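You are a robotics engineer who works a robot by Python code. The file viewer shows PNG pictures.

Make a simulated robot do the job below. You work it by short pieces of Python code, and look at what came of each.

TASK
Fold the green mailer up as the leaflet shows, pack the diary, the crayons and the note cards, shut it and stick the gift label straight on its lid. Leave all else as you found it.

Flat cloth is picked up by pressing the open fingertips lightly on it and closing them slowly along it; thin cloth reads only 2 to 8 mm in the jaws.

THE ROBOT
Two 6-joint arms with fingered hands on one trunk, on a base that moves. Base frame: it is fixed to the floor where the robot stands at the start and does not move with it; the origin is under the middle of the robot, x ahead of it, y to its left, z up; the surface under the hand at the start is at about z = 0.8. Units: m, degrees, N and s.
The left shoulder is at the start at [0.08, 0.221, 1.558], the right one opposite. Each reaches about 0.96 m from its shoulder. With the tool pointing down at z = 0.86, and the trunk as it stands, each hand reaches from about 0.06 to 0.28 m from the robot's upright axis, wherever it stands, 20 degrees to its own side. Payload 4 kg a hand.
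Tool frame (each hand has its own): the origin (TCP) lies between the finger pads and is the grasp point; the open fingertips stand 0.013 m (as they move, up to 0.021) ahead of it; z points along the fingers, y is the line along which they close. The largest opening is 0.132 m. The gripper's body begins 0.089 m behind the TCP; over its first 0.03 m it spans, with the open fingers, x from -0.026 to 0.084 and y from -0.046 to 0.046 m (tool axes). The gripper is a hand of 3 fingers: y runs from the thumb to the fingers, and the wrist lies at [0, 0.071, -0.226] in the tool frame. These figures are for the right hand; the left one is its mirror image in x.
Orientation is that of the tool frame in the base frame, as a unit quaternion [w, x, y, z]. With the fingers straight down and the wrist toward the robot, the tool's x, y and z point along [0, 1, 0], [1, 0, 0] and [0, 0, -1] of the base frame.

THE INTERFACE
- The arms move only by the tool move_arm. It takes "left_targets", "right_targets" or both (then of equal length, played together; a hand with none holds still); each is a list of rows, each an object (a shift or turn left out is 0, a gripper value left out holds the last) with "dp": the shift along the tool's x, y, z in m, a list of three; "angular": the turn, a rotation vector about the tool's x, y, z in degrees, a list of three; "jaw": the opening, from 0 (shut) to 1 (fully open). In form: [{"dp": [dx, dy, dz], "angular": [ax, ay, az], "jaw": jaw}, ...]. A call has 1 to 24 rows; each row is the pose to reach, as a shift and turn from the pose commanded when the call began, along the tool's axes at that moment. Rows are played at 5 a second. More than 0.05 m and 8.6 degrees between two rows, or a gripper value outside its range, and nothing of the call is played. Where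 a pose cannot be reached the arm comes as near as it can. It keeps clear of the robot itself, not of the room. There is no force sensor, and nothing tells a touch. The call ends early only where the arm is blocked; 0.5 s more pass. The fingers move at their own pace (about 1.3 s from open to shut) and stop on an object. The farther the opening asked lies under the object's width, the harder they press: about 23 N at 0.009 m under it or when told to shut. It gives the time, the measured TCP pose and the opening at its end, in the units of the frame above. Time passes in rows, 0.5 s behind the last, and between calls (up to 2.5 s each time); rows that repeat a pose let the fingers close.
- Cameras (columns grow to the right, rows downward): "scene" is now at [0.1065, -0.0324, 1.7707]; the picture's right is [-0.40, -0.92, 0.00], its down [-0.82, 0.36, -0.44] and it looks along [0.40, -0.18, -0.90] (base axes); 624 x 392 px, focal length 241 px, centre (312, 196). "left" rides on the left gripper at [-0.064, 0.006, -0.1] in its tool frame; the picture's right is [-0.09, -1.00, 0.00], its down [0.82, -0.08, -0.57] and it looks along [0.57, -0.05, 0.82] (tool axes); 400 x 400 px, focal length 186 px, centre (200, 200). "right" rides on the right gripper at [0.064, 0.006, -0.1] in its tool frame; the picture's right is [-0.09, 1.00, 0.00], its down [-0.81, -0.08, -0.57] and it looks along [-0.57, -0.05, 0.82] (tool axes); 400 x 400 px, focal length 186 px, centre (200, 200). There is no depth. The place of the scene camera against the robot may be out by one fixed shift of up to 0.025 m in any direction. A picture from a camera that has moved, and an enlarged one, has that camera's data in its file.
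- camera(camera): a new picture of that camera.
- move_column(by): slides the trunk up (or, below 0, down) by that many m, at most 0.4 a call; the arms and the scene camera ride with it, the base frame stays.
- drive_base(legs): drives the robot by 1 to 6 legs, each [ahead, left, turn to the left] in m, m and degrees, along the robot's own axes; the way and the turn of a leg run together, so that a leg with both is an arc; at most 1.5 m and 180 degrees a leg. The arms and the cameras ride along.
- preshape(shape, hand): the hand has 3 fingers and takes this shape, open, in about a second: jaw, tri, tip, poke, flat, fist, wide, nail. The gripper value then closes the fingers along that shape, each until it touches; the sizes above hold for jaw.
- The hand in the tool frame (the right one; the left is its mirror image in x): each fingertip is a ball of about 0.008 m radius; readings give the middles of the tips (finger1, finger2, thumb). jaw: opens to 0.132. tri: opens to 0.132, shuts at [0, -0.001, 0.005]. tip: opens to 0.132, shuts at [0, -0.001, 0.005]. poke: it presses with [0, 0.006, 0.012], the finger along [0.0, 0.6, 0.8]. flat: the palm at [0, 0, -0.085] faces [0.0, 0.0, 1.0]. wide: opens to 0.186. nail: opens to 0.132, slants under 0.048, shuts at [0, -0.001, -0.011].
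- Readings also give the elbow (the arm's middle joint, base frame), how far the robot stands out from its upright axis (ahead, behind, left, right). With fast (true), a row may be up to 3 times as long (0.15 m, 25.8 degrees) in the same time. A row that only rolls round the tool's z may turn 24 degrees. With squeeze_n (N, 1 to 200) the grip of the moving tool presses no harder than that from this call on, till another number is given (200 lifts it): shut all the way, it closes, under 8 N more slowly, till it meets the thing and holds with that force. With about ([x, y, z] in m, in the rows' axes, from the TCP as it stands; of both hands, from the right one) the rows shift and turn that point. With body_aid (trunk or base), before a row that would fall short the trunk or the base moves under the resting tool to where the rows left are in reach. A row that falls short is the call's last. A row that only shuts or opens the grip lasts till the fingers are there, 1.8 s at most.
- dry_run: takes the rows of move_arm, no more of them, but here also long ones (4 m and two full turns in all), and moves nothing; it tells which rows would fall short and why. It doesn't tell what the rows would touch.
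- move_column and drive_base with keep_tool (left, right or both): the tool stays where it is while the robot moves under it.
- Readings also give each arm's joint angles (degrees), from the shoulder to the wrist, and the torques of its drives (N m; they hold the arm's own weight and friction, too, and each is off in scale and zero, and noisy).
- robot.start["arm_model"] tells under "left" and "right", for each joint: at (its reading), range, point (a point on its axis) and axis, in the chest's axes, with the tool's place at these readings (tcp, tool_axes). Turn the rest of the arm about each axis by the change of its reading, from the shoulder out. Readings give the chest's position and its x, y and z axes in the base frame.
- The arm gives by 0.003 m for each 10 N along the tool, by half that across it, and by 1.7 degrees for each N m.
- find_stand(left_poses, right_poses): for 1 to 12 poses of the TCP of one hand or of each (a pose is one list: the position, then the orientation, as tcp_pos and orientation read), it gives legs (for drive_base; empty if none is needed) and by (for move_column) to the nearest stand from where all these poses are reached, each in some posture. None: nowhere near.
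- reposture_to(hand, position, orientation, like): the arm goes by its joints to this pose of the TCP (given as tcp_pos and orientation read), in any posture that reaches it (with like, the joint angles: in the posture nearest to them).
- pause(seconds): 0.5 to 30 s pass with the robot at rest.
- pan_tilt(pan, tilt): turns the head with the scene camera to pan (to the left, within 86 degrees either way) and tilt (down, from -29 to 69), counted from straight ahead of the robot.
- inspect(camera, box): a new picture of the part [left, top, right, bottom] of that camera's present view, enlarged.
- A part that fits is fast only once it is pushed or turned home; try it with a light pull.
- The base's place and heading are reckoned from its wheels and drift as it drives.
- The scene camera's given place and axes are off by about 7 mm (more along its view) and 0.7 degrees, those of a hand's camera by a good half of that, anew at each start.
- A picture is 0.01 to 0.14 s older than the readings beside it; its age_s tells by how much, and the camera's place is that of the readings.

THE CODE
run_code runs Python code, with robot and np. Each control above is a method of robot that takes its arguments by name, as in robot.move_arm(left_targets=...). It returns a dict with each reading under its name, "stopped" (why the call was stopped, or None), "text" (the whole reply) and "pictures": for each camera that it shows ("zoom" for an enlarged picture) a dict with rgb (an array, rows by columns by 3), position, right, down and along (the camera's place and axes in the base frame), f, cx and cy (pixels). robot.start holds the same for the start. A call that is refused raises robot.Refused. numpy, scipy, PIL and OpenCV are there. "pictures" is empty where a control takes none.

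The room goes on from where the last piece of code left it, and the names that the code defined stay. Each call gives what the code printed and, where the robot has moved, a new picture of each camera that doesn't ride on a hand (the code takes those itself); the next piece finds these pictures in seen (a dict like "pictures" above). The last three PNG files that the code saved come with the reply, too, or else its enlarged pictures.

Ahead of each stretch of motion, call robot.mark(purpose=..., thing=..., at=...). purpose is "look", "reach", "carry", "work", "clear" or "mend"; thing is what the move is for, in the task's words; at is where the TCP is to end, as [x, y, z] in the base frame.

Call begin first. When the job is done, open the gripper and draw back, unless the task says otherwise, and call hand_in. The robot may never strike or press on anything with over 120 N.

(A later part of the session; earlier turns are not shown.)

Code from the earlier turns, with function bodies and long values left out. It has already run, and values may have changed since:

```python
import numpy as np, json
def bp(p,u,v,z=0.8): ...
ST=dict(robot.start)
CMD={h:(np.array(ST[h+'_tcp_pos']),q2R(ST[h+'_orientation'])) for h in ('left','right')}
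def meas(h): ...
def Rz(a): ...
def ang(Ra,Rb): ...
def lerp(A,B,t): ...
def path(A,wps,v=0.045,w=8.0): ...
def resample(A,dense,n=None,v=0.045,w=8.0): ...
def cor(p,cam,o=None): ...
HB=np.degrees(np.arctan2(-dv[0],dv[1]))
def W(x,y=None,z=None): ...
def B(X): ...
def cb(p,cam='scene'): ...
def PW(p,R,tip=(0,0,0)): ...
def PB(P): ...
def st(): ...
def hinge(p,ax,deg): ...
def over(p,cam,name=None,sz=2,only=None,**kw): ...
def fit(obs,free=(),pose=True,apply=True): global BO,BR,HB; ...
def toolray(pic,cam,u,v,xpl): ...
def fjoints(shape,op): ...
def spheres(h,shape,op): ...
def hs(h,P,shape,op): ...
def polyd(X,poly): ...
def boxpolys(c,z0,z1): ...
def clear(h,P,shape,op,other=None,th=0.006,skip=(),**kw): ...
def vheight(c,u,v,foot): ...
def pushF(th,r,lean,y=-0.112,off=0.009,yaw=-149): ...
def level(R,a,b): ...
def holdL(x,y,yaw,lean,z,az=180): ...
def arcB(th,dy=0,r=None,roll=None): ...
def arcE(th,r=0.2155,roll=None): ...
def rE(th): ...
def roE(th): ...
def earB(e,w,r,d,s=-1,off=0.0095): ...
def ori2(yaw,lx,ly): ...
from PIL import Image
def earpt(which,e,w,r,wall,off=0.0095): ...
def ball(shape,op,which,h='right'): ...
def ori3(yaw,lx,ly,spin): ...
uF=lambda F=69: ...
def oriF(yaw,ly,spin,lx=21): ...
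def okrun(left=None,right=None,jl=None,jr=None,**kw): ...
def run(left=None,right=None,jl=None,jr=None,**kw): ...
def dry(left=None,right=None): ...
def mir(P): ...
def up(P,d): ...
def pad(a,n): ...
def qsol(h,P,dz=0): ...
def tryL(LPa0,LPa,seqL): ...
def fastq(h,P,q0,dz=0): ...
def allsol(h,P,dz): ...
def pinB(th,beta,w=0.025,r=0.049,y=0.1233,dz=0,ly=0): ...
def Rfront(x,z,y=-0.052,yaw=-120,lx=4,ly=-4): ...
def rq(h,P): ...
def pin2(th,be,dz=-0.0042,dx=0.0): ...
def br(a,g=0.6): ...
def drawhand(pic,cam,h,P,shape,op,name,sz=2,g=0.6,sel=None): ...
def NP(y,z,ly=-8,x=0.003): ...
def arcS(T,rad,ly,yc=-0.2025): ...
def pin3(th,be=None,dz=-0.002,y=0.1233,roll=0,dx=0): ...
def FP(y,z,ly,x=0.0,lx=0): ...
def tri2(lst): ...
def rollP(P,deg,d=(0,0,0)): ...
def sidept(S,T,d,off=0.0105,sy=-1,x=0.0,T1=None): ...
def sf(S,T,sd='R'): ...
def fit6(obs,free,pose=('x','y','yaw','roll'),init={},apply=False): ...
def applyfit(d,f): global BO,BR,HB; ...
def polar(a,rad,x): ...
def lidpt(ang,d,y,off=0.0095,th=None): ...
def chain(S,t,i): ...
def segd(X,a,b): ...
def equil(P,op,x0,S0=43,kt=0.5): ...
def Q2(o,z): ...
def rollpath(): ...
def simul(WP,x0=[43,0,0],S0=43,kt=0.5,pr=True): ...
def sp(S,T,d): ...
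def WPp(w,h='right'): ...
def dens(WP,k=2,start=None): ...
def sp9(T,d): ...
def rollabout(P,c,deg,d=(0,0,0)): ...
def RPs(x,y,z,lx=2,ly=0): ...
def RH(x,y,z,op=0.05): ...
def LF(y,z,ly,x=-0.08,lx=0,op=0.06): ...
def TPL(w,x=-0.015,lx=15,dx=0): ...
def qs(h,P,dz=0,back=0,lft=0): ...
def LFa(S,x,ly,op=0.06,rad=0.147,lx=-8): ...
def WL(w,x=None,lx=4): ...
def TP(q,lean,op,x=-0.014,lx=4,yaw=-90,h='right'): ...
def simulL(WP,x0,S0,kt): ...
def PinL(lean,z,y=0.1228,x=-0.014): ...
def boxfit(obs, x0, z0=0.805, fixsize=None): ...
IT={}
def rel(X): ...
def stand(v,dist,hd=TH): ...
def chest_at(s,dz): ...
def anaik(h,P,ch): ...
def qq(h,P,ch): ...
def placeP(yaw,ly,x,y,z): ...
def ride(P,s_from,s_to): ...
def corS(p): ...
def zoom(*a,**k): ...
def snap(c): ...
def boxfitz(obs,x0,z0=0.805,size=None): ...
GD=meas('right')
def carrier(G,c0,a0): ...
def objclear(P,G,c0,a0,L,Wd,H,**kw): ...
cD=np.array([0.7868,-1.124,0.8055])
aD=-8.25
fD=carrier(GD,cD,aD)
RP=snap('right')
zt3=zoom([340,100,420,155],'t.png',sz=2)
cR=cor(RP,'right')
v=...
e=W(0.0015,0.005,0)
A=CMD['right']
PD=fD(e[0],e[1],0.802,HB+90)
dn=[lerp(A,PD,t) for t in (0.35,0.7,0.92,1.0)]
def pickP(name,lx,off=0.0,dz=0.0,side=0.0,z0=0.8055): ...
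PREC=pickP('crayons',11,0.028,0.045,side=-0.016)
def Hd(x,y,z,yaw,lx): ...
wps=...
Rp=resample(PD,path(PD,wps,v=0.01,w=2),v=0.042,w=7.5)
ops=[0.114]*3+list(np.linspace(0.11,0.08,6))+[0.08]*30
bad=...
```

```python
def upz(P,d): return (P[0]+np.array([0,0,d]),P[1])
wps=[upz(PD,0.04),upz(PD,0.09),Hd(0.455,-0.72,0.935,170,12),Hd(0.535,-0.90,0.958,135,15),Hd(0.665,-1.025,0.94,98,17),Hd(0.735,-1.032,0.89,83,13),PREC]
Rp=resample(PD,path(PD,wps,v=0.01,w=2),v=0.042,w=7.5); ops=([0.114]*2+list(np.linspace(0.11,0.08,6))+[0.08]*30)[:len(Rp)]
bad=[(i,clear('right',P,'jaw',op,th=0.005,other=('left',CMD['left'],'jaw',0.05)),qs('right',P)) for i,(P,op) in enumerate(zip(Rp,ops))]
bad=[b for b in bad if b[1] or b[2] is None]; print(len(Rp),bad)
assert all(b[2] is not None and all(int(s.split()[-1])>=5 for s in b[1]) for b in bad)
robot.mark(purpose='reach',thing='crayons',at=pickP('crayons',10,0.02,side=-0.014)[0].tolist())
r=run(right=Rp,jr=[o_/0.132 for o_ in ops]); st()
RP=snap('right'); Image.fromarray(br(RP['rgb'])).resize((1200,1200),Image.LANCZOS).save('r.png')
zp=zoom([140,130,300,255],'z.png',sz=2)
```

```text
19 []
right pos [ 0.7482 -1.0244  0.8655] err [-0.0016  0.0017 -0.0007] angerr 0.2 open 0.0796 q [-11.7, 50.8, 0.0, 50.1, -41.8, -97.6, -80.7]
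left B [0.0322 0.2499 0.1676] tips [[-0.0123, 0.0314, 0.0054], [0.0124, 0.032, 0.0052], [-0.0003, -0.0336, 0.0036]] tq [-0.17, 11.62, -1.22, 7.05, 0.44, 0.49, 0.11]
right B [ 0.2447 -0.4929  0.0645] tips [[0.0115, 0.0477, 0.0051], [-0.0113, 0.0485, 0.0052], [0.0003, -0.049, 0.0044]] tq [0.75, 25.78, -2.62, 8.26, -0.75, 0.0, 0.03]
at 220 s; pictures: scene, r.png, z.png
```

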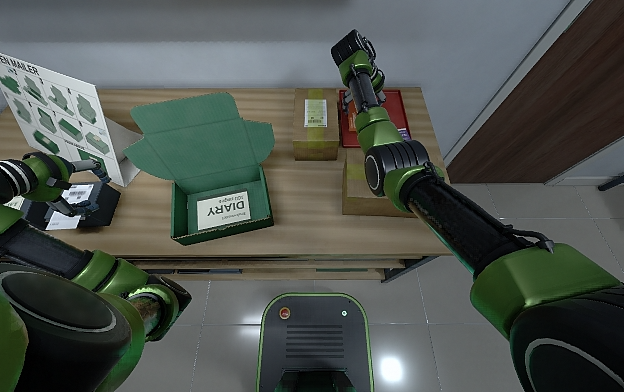

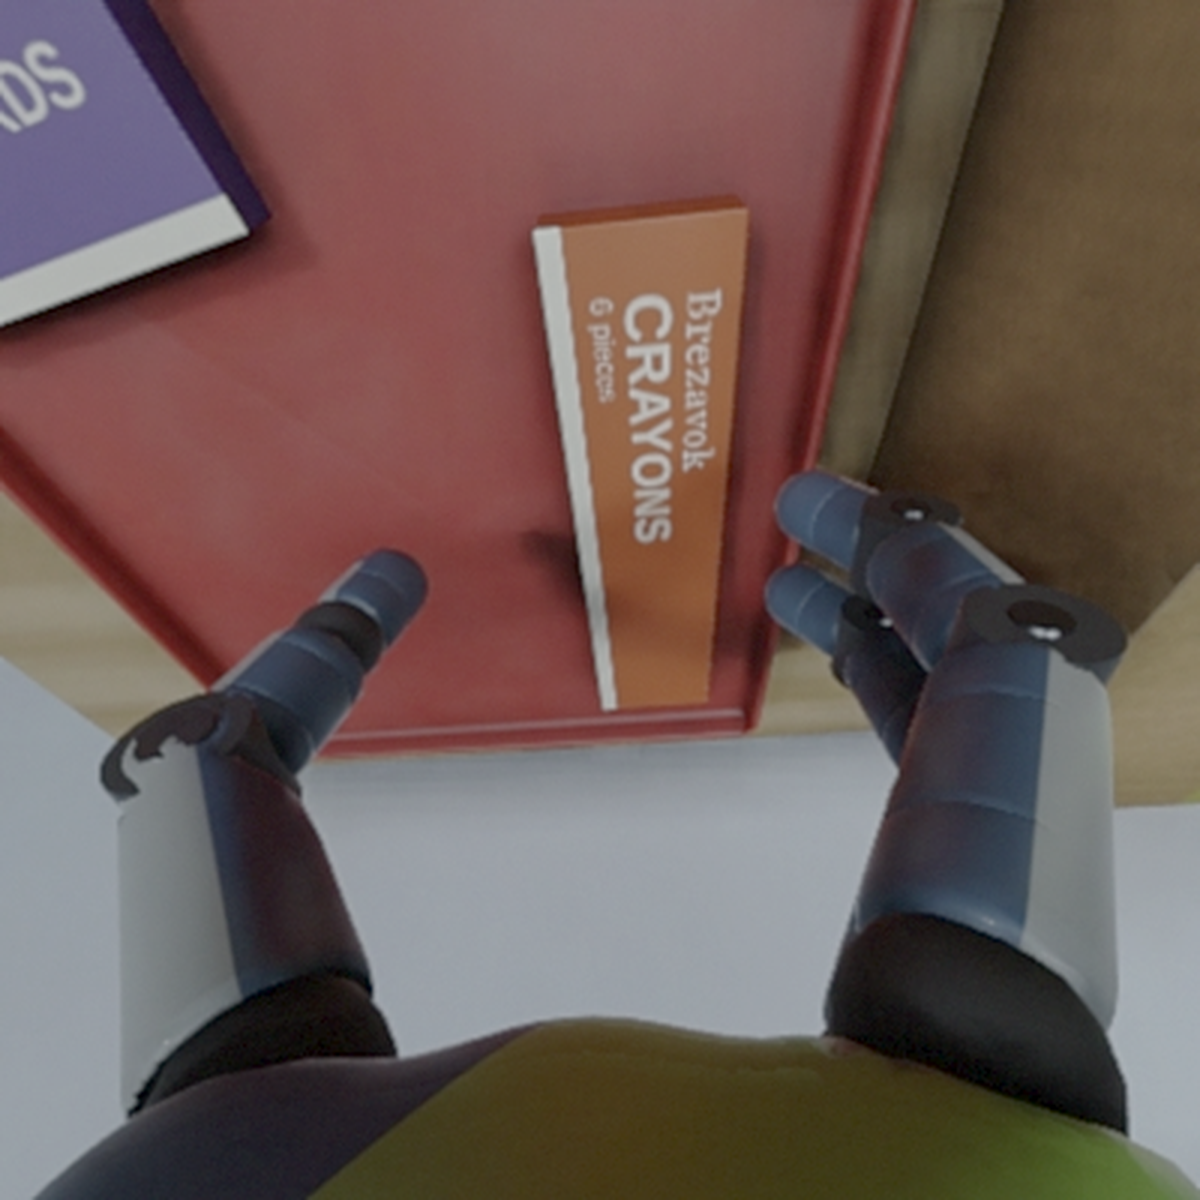

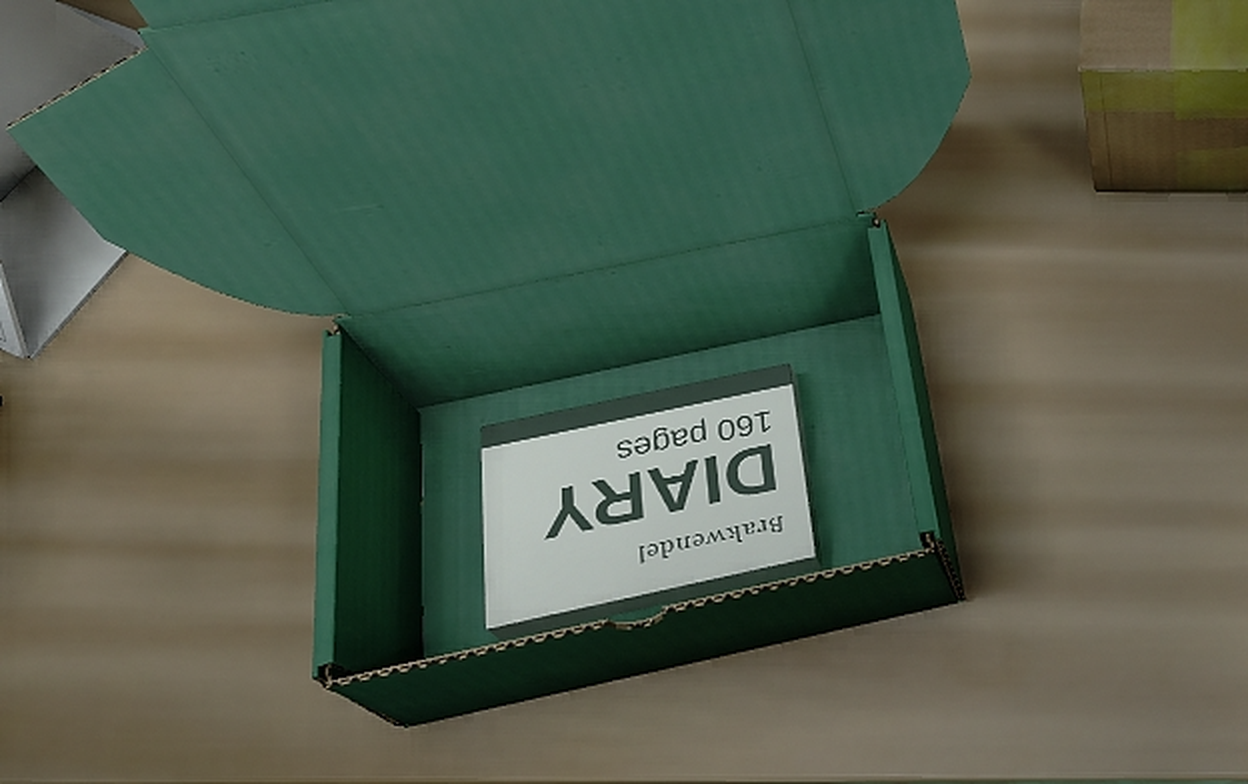

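```python
cR=cor(RP,'right')
v=boxfitz([(cR,3,[(-1,-1,1,531,229),(-1,1,1,748,206),(1,1,1,708,703),(1,-1,1,602,711),(-1,-1,0,541,214),(-1,1,0,739,196)])],IT['crayons'],size=0.0452)
v=boxfit([(cR,3,[(-1,-1,1,531,229),(-1,1,1,748,206),(1,1,1,708,703),(1,-1,1,602,711),(-1,-1,0,541,214),(-1,1,0,739,196)])],IT['crayons'],z0=0.8055)
IT['crayons']=v
def relC(X): return np.round(Rz(-v[2])@(X-np.array([v[0],v[1],0])),4)
print('foot',relC(bp(cR,852/3,20/3,0.8055)),relC(bp(cR,800/3,350/3,0.8055)))
print('rim top',relC(bp(cR,898/3,20/3,0.818)),relC(bp(cR,828/3,350/3,0.818)))
print('carton',relC(bp(cR,1003/3,0,0.801)),relC(bp(cR,872/3,478/3,0.801)))
print('cards corner',bp(cR,250/3,234/3,0.8195),bp(cR,272/3,215/3,0.8055))
p,R=meas('right'); print([relC(p+R@np.array(t)).tolist() for t in ST['right_fingertips']])
```

```text
[ 0.7805 -1.0148 -9.6857  0.1811  0.0452  0.0133  0.8086] [0.4, 0.2, 0.7, 0.2, -0.7, 0.2, 0.6, -0.4, -1.0, 0.3, 0.0, -0.6, -0.0]
[ 0.7828 -1.015  -9.6871  0.1845  0.046   0.0137] [0.4, 0.3, 0.7, 0.2, -0.7, 0.3, 0.6, -0.4, -1.0, 0.2, -0.0, -0.6]
foot [-0.1179  0.0421  0.8055] [-0.0556  0.0428  0.8055]
rim top [-0.1174  0.0461  0.818 ] [-0.0603  0.0456  0.818 ]
carton [-0.118   0.0724  0.801 ] [-0.0086  0.0757  0.801 ]
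cards corner [ 0.6733 -1.08    0.8195] [ 0.6726 -1.0805  0.8055]
[[-0.0428, 0.0326, 0.8582], [-0.0204, 0.0334, 0.8625], [-0.0321, -0.0641, 0.8612]]
at 220 s; pictures: none, as the robot has not moved
```

```python
A=CMD['right']; G=pickP('crayons',10,0.023,side=-0.0162,dz=-0.002); print(qs('right',G),clear('right',G,'jaw',0.08))
Rp=[lerp(A,G,0.45),lerp(A,G,0.8),G]
robot.mark(purpose='reach',thing='crayons',at=G[0].tolist())
r=run(right=Rp+[G],jr=[0.08/0.132]*3+[0.030/0.132]); st()
p,R=meas('right'); print([relC(p+R@np.array(t)).tolist() for t in ST['right_fingertips']])
RP=snap('right'); Image.fromarray(br(RP['rgb'])).resize((800,800),Image.LANCZOS).save('r.png')
```

```text
[57, 30, -88, -73] ['!carton1-f2prox 16', 'table-f1tip 2']
right pos [ 0.7567 -1.0252  0.8193] err [0.0001 0.0017 0.0003] angerr 0.3 open 0.0426 q [-11.3, 54.7, 0.0, 35.2, -40.8, -89.7, -74.3]
left B [0.0324 0.25   0.1674] tips [[-0.0123, 0.0314, 0.0054], [0.0124, 0.032, 0.0052], [-0.0003, -0.0336, 0.0036]] tq [-0.13, 11.41, -0.36, 6.87, 0.48, 0.41, 0.03]
right B [ 0.2531 -0.4944  0.0183] tips [[0.0114, 0.029, 0.0035], [-0.0118, 0.03, 0.0047], [-0.0001, -0.0256, 0.0022]] tq [1.37, 23.55, -2.47, 7.02, -0.92, -0.16, -0.01]
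[[-0.0347, 0.0145, 0.814], [-0.0116, 0.0155, 0.8169], [-0.0235, -0.0401, 0.817]]
at 222 s; pictures: scene, r.png
```

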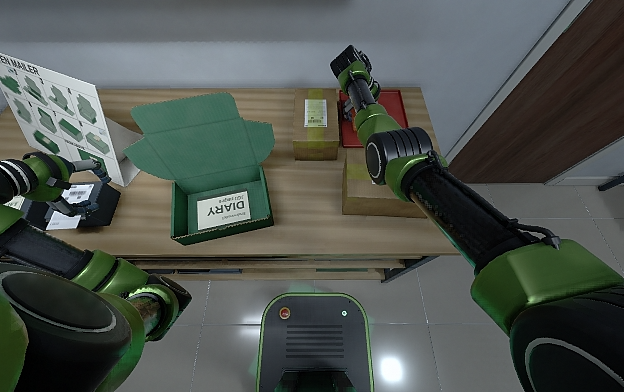

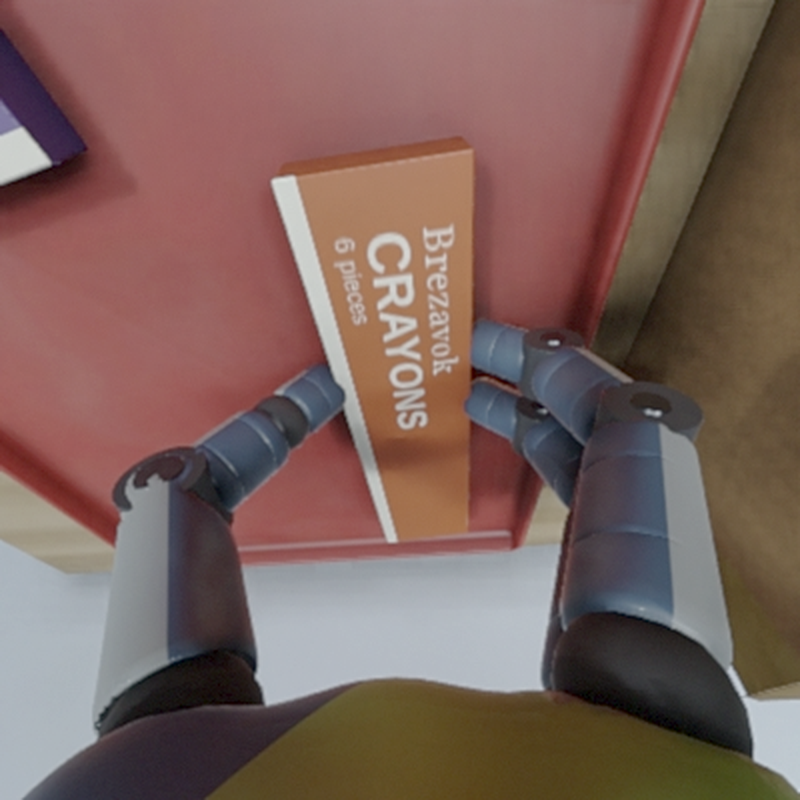

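```python
GC=meas('right'); cR=cor(RP,'right')
vC=boxfit([(cR,2,[(-1,-1,1,271,178),(-1,1,1,474,148),(1,1,1,468,531),(1,-1,1,387,543),(-1,-1,0,283,165),(-1,1,0,462,137)])],IT['crayons'],z0=0.8055)
c=cb(zp,'scene'); print('diary in box',[np.round(bp(c,u/2,w/2,0.0185),4).tolist() for u,w in ((481,427),(790,365),(816,557),(486,628))])
cC=np.array([vC[0],vC[1],0.8055]); aC=vC[2]; fC=carrier(GC,cC,aC)
for x in (-0.016,-0.022):
    e=W(x,0.003,0); P=fC(e[0],e[1],0.8193,HB+90); print(x,PB(P)[0],clear('right',P,'jaw',0.056,th=0.01),qs('right',P))
for x in (0.035,):
  for z,lx,ly in ((0.032,8,0),(0.11,8,0),(0.11,14,-8)):
    P=PW((x,0.0,z),ori2(90,lx,ly),(0,0,0.005)); print('cards',x,z,qs('right',P),clear('right',P,'jaw',0.106,th=0.012,other=('left',CMD['left'],'jaw',0.05)))
```

```text
[ 0.7802 -1.0271 -7.6061  0.1808  0.0448  0.0143] [-0.4, 0.4, -0.2, 0.4, -0.1, 1.6, 0.3, -1.8, -0.1, -0.4, 0.4, -0.2]
diary in box [[0.0534, 0.0832, 0.0185], [0.0523, -0.0651, 0.0185], [-0.0521, -0.0652, 0.0185], [-0.0512, 0.0833, 0.0185]]
-0.016 [-0.0148 -0.0205  0.0321] ['front-f1prox 3', 'front-f2prox 5', 'front-f1mid 6'] [20, 98, -82, -135]
-0.022 [-0.0208 -0.0205  0.0321] ['front-f1prox -3', 'front-f2prox -0', 'front-f1mid 0'] [19, 99, -83, -135]
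cards 0.035 0.032 None []
cards 0.035 0.11 None []
cards 0.035 0.11 None []
at 222 s; pictures: none, as the robot has not moved
```

```python
e=W(-0.0145,0.004,0)
wps=[fC(0.776,-1.032,0.84,-8),fC(0.745,-1.05,0.895,-2,4),fC(0.69,-1.04,0.94,15,8),fC(0.62,-0.995,0.956,36,6),fC(0.51,-0.885,0.958,64,4,25),fC(0.44,-0.72,0.93,87,2,40),fC(e[0]-0.003,e[1]-0.035,0.905,HB+90),fC(e[0],e[1],0.888,HB+90)]
A=CMD['right']; Rp=resample(A,path(A,wps,v=0.01,w=2),v=0.04,w=7); Rp=[lerp(A,Rp[0],0.35)]+Rp
PC=fC(e[0],e[1],0.8185,HB+90); Rp+=[lerp(Rp[-1],PC,t) for t in (0.4,0.75,0.93,1.0)]
bad=[(i,clear('right',P,'jaw',0.043,th=0.008,other=('left',CMD['left'],'jaw',0.05)),objclear(P,GC,cC,aC,0.181,0.045,0.014),qs('right',P)) for i,P in enumerate(Rp)]
print(len(Rp),[b for b in bad if b[1] or b[2] or b[3] is None], okrun(right=Rp))
```

```text
26 [(24, ['front-f1prox 7'], [], [21, 98, -83, -135]), (25, ['front-f1prox 6', 'front-f2prox 8'], [], [20, 97, -82, -135])] True
at 222 s; pictures: scene
```

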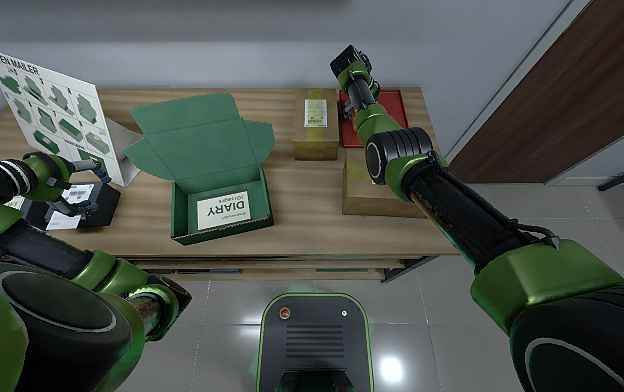

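```python
robot.mark(purpose='carry',thing='crayons',at=PC[0].tolist())
r=run(right=Rp[:-3]); st()
RP=snap('right'); Image.fromarray(br(RP['rgb'])).resize((800,800),Image.LANCZOS).save('r.png')
zp=zoom([140,130,300,255],'z.png',sz=2)
zt3=zoom([370,118,420,155],'t.png',sz=2); Image.fromarray(br(zt3['rgb'])).resize((1248,784),Image.LANCZOS).save('t.png')
```

```text
right pos [ 0.4518 -0.5722  0.872 ] err [-0.0017  0.0008 -0.002 ] angerr 0.3 open 0.0419 q [-57.1, 22.7, 0.0, 100.9, -21.3, -88.0, -137.1]
left B [0.0325 0.25   0.1674] tips [[-0.0123, 0.0314, 0.0054], [0.0124, 0.032, 0.0052], [-0.0003, -0.0336, 0.0036]] tq [0.3, 11.26, -1.95, 7.39, 0.49, 0.44, 0.17]
right B [-0.0149 -0.0186  0.071 ] tips [[0.0114, 0.029, 0.0035], [-0.0118, 0.03, 0.0047], [-0.0001, -0.0258, 0.0026]] tq [1.4, 18.72, -2.73, 8.58, -0.32, 0.51, -0.01]
at 228 s; pictures: scene, r.png, z.png, t.png
```

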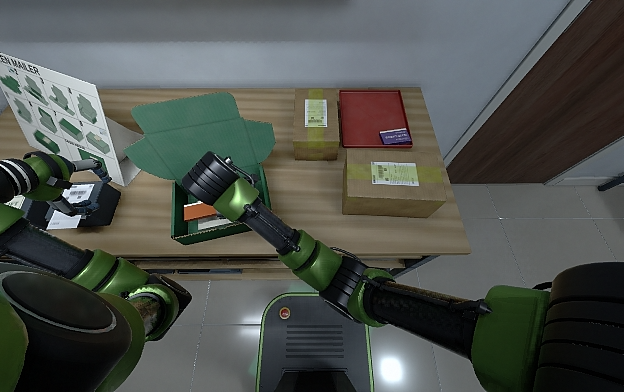

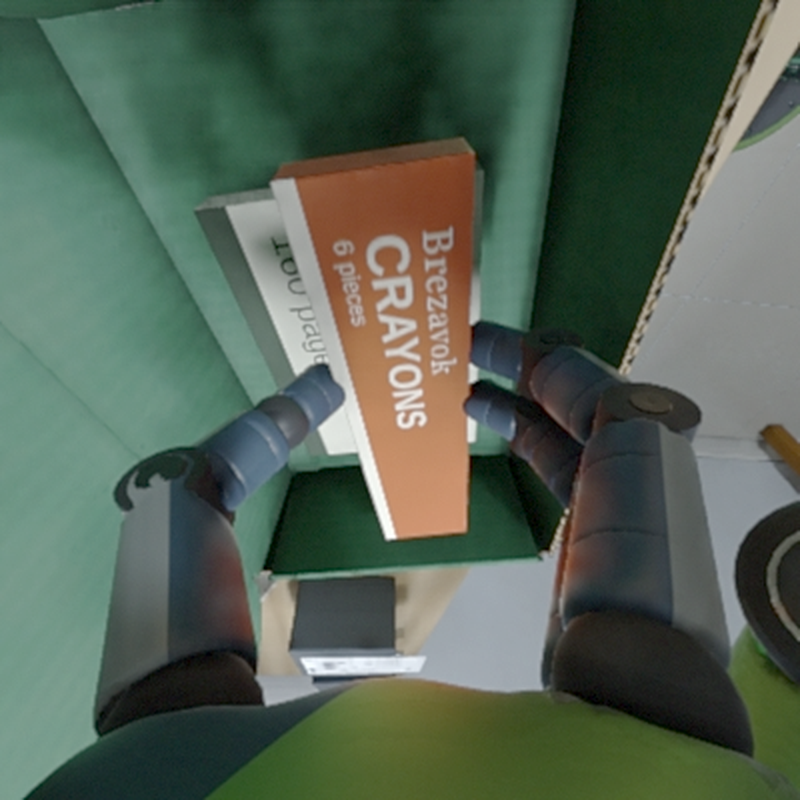

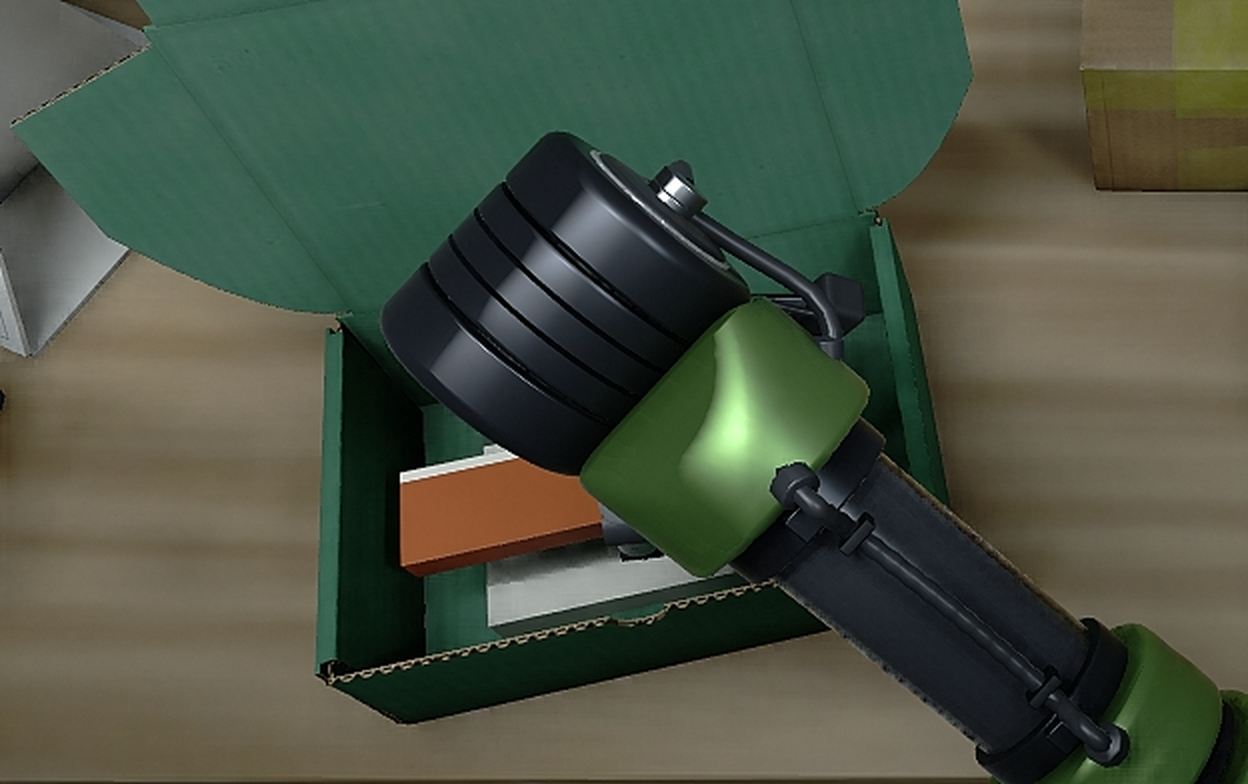

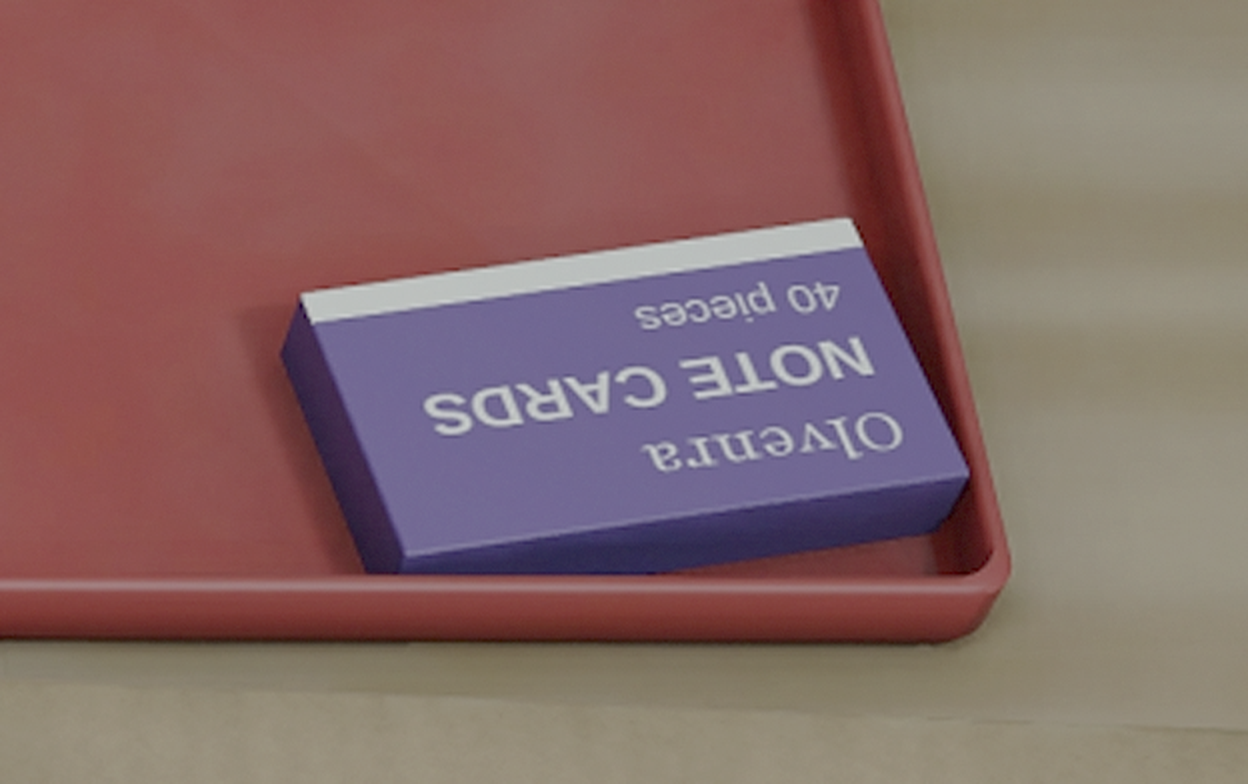

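```python
dn=Rp[-3:]
cN=cor(zt3,'scene'); vN=boxfit([(cN,2,[(1,1,1,300,293),(1,-1,1,851,218),(-1,-1,1,969,474),(-1,1,1,404,556),(1,1,0,280,357),(-1,-1,0,938,530)])],IT['cards'],z0=0.8055)
def NP(side,z,lx=8,dx=0.0):
    x,y,a,L,Wd,H=IT['cards']; R=Rz(a)@ori2(90,lx,0); c=np.array([x,y,z])+Rz(a)@np.array([dx,side,0]); return (c-R@np.array([0,0,0.005]),R)
PREN=NP(0.018,0.865,10,-0.003)
wps=[upz(PC,0.04),upz(PC,0.08),Hd(0.45,-0.72,0.935,170,12),Hd(0.525,-0.90,0.958,138,15),Hd(0.62,-1.05,0.945,108,17),Hd(0.642,-1.10,0.90,95,13),PREN]
Rp=resample(PC,path(PC,wps,v=0.01,w=2),v=0.042,w=7.5); ops=([0.056]*5+list(np.linspace(0.065,0.132,8))+[0.132]*30)[:len(Rp)]
bad=[(i,clear('right',P,'jaw',op,th=0.003,other=('left',CMD['left'],'jaw',0.05)),qs('right',P)) for i,(P,op) in enumerate(zip(Rp,ops))]
bad=[b for b in bad if b[1] or b[2] is None]; print(len(Rp),bad,qs('right',NP(0.018,0.816)),clear('right',NP(0.018,0.816),'jaw',0.132))
assert all(b[2] is not None and all(int(s.split()[-1])>=3 for s in b[1]) for b in bad)
robot.mark(purpose='carry',thing='crayons',at=PC[0].tolist())
r=run(right=dn+[PC],jr=[0.030/0.132]*3+[0.056/0.132]); st()
robot.mark(purpose='reach',thing='note cards',at=NP(0.018,0.824)[0].tolist())
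r=run(right=Rp,jr=[o_/0.132 for o_ in ops])
RP=snap('right'); Image.fromarray(br(RP['rgb'])).resize((1200,1200),Image.LANCZOS).save('r.png')
zp=zoom([140,130,300,255],'z.png',sz=2)
```

```text
[ 0.6487 -1.131   0.8857  0.0556  0.0956  0.0144] [0.0, 0.3, -0.2, 0.1, 0.2, -0.1, 0.1, -0.3, -0.2, -0.3, 0.1, 0.3]
17 [(11, ['!carton2-f1tip 20'], [21, 118, -103, -130]), (12, ['!carton2-f1tip 18'], [23, 114, -102, -126])] [31, 78, -94, -103] ['table-f1tip 5']
right pos [ 0.4546 -0.5731  0.8333] err [ 0.0011 -0.0001  0.001 ] angerr 0.3 open 0.061 q [-56.9, 20.3, 0.0, 97.7, -21.4, -82.6, -135.2]
left B [0.0323 0.2499 0.1674] tips [[-0.0123, 0.0314, 0.0054], [0.0124, 0.032, 0.0052], [-0.0003, -0.0336, 0.0036]] tq [-1.05, 11.92, -1.29, 6.66, 0.44, 0.34, 0.16]
right B [-0.0122 -0.0197  0.0323] tips [[0.0116, 0.0451, 0.0062], [-0.0116, 0.0358, 0.0049], [-0.0006, -0.0369, 0.004]] tq [1.04, 14.78, -2.71, 7.35, -0.27, 0.11, 0.09]
right pos [ 0.64   -1.1123  0.8723] err [-0.0014 -0.0013  0.0024] angerr 0.2 open 0.1318 q [-2.2, 30.7, 0.0, 87.7, -39.0, -99.5, -107.2]
at 235 s; pictures: scene, r.png, z.png
```

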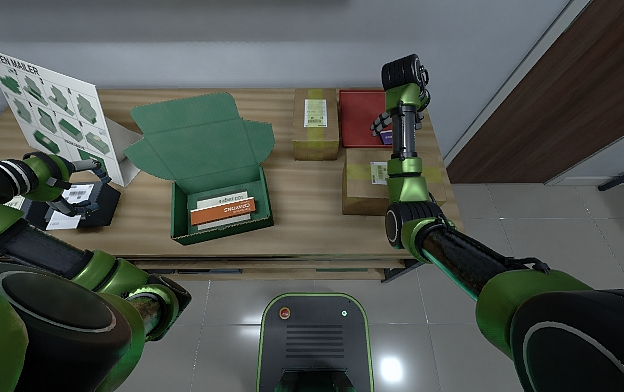

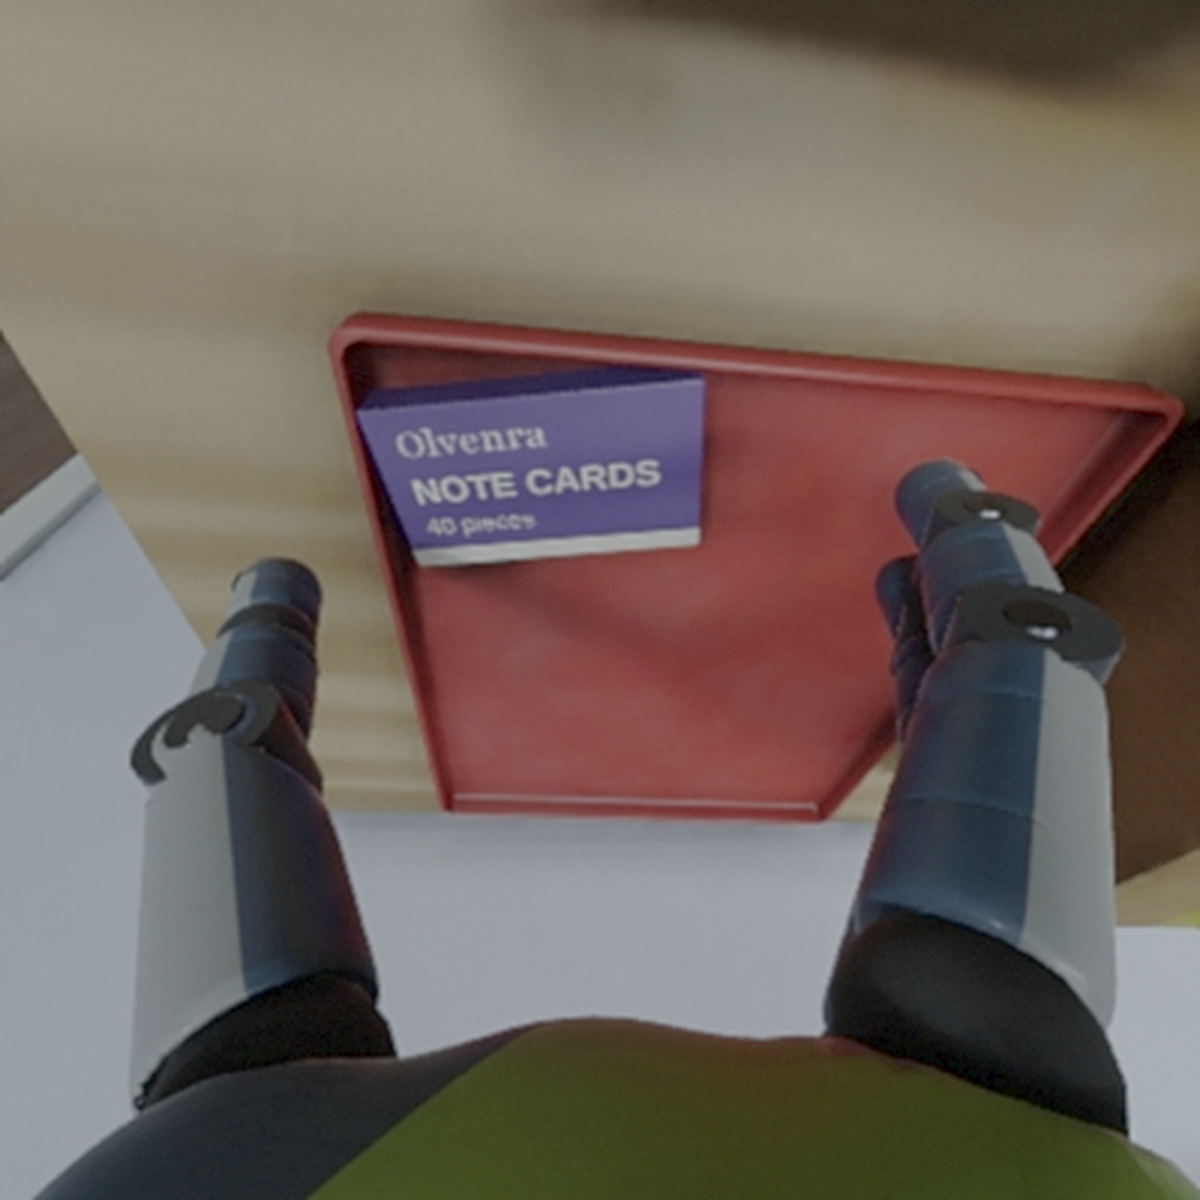

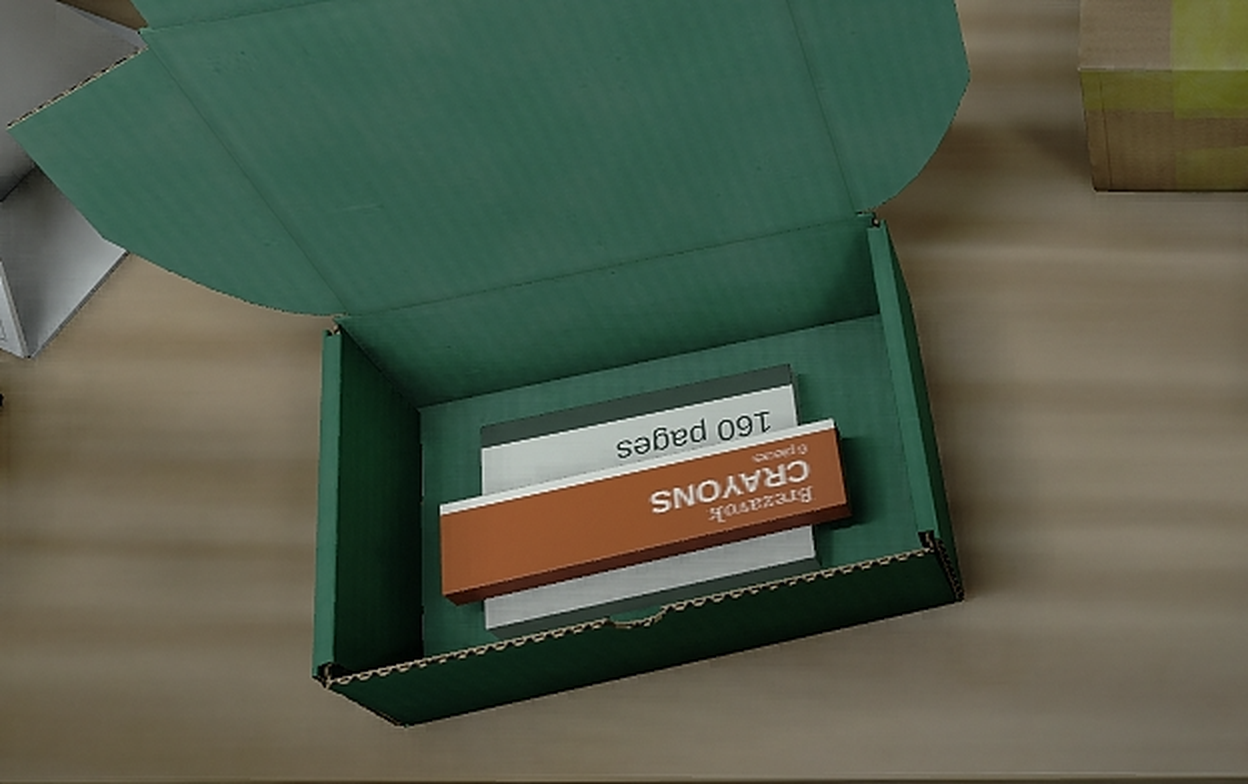

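```python
cR=cor(RP,'right')
v=boxfit([(cR,3,[(-1,-1,1,358,409),(-1,1,1,706,377),(1,1,1,700,543),(1,-1,1,419,567),(-1,-1,0,377,391)])],IT['cards'],z0=0.8055)
IT['cards']=v
for z in (0.814,0.818): print(z,'rim inner',[relC(bp(cR,u/3,w/3,z)).tolist() for u,w in ((352,400),(377,500),(395,570))],'outer',[relC(bp(cR,u/3,w/3,z)).tolist() for u,w in ((342,400),(384,570))])
print('corner tri',relC(tri2([(cR,343/3,335/3),(cN,995/2,572/2)])),relC(tri2([(cR,358/3,409/3),(cN,969/2,474/2)])))
p,R=meas('right'); print([relC(p+R@np.array(t)).tolist() for t in ST['right_fingertips']])
c=cb(zp,'scene'); print('crayons in box',[np.round(bp(c,u/2,w/2,0.0325),4).tolist() for u,w in ((440,506),(834,419),(849,501),(445,594))])
```

```text
[ 0.6437 -1.127   0.8262  0.0554  0.0939  0.0147] [0.0, 0.8, 0.3, 0.5, -0.2, 0.1, 1.1, -0.6, -1.2, -0.8]
0.814 rim inner [[-0.0285, -0.0502, 0.814], [0.0044, -0.0556, 0.814], [0.034, -0.0602, 0.814]] outer [[-0.0287, -0.053, 0.814], [0.0336, -0.0641, 0.814]]
0.818 rim inner [[-0.0302, -0.0483, 0.818], [0.0018, -0.0535, 0.818], [0.0306, -0.058, 0.818]] outer [[-0.0304, -0.051, 0.818], [0.0302, -0.0618, 0.818]]
corner tri [-0.0516 -0.0386  0.8325] [-0.0369 -0.0383  0.8388]
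[[-0.0147, 0.0888, 0.8655], [0.0084, 0.0891, 0.869], [-0.0031, -0.06, 0.8687]]
crayons in box [[0.0073, 0.0967, 0.0325], [0.0092, -0.0845, 0.0325], [-0.0348, -0.0858, 0.0325], [-0.0372, 0.0949, 0.0325]]
at 235 s; pictures: none, as the robot has not moved
```

```python
A=CMD['right']; P1=NP(0.0185,0.8228,8,0.001)
Rp=[lerp(A,P1,0.5),lerp(A,P1,0.85),P1,NP(0.021,0.8222,8,0.002),NP(0.0245,0.8212,8,0.004),NP(0.0255,0.817,8,0.0045),NP(0.0255,0.8140,8,0.0045)]
ops=[0.132,0.132,0.132,0.122,0.112,0.112,0.112]
robot.mark(purpose='reach',thing='note cards',at=Rp[-1][0].tolist())
r=run(right=Rp,jr=[o_/0.132 for o_ in ops])
p,R=meas('right'); print([relC(p+R@np.array(t)).tolist() for t in ST['right_fingertips']])
RP=snap('right'); Image.fromarray(br(RP['rgb'])).resize((1000,1000),Image.LANCZOS).save('r.png')
```

```text
right pos [ 0.6473 -1.104   0.8251] err [ 0.0002 -0.0025  0.0061] angerr 1.6 open 0.1207 q [-4.0, 30.6, 0.0, 79.2, -40.5, -94.9, -101.7]
[[-0.0064, 0.0843, 0.8148], [0.0172, 0.0833, 0.8184], [0.0039, -0.0507, 0.8237]]
at 237 s; pictures: scene, r.png
```

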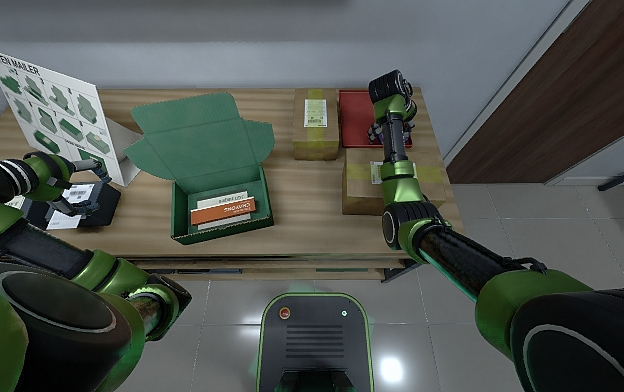

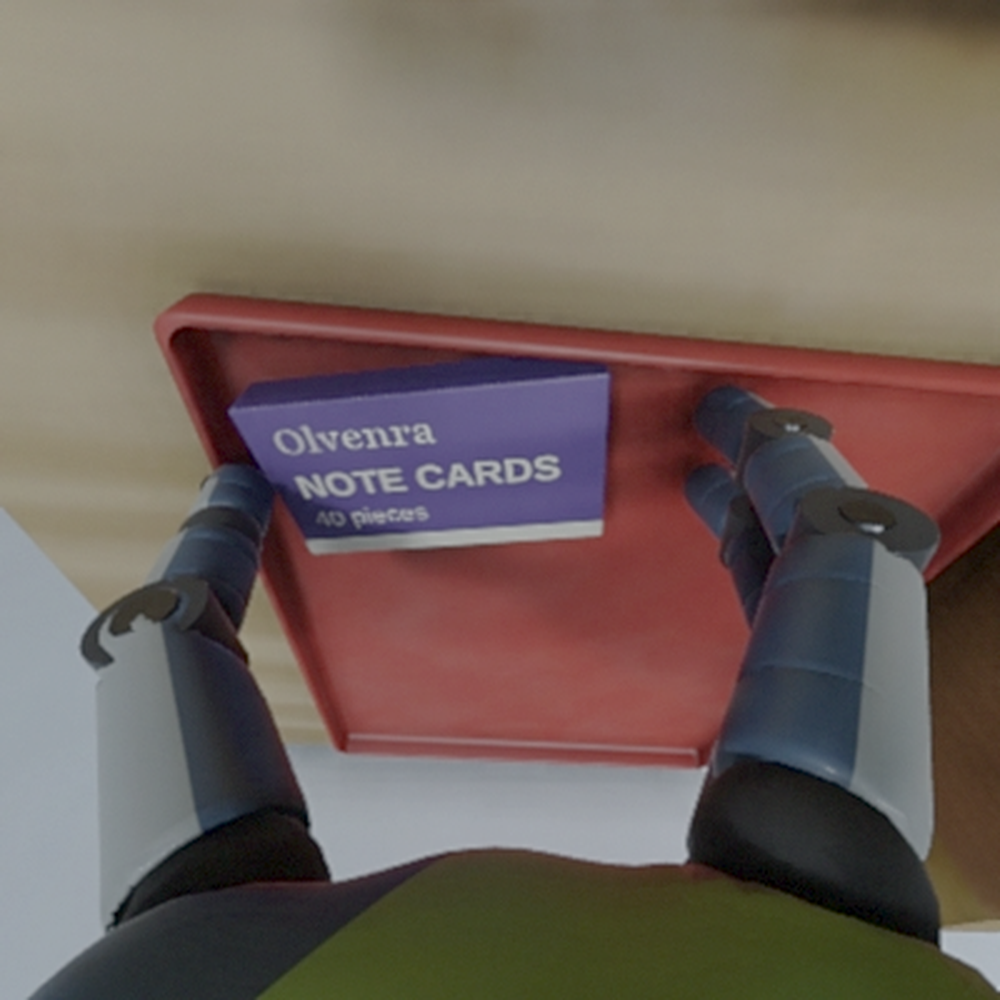

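```python
Rp=[NP(0.0255,0.818,8,0.0045),NP(0.0255,0.8215,8,0.0045),NP(0.027,0.8228,8,0.005),NP(0.030,0.8228,8,0.0055),NP(0.031,0.8225,8,0.006)]
robot.mark(purpose='mend',thing='note cards',at=Rp[-1][0].tolist())
r=run(right=Rp)
p,R=meas('right'); print([relC(p+R@np.array(t)).tolist() for t in ST['right_fingertips']])
RP=snap('right'); Image.fromarray(br(RP['rgb'])).resize((1000,1000),Image.LANCZOS).save('r.png')
```

```text
right pos [ 0.6501 -1.0961  0.8275] err [ 0.0015 -0.0002  0.    ] angerr 0.3 open 0.1129 q [-4.1, 30.9, 0.0, 79.8, -39.1, -95.9, -102.4]
[[-0.0042, 0.0949, 0.8204], [0.0191, 0.095, 0.8245], [0.007, -0.0339, 0.8237]]
at 239 s; pictures: scene, r.png
```

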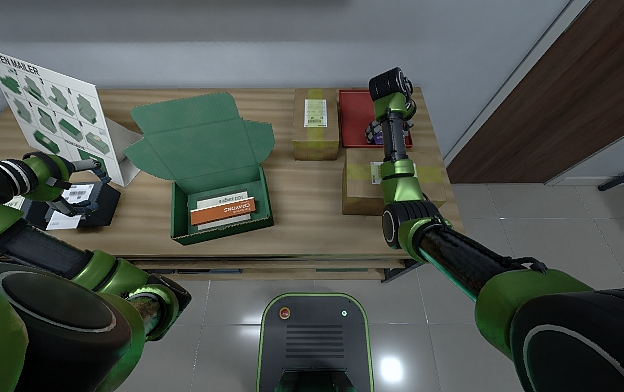

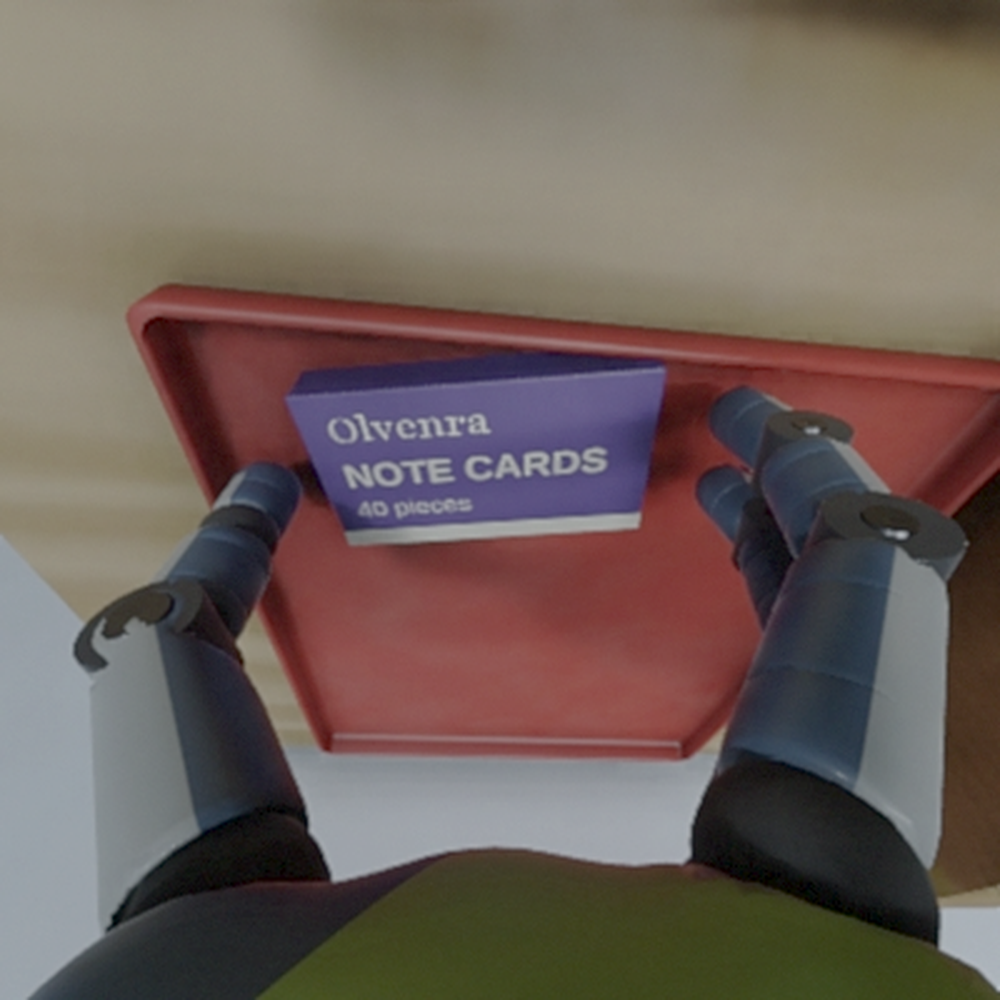

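```python
cR=cor(RP,'right')
v=boxfit([(cR,2.5,[(-1,-1,1,287,397),(-1,1,1,666,366),(1,1,1,639,527),(1,-1,1,349,545),(-1,-1,0,303,373)])],IT['cards'],z0=0.8055)
IT['cards']=v
G=NP(0.0,0.8138,7,0.001); A=CMD['right']; print(G[0]-A[0],ang(G[1],A[1]))
robot.mark(purpose='reach',thing='note cards',at=G[0].tolist())
r=run(right=[lerp(A,G,0.6),G,G],jr=[0.112/0.132,0.112/0.132,0.080/0.132])
p,R=meas('right'); print([relC(p+R@np.array(t)).tolist() for t in ST['right_fingertips']]); GN=meas('right')
RP=snap('right'); Image.fromarray(br(RP['rgb'])).resize((1000,1000),Image.LANCZOS).save('r.png')
```

```text
[ 0.6491 -1.099   0.3739  0.0556  0.0945  0.0133] [-0.3, 0.1, 0.3, 0.5, -0.2, -0.2, 0.7, -0.1, -0.4, -0.3]
[ 0.0009 -0.0031 -0.0087] 1.0975051697499718
right pos [ 0.6508 -1.0991  0.8191] err [ 0.0013 -0.0001  0.0003] angerr 0.5 open 0.0888 q [-3.7, 31.6, 0.0, 77.4, -38.9, -95.6, -101.8]
[[-0.0096, 0.0524, 0.8134], [0.0143, 0.0526, 0.8165], [0.0028, -0.0524, 0.8151]]
at 241 s; pictures: scene, r.png
```

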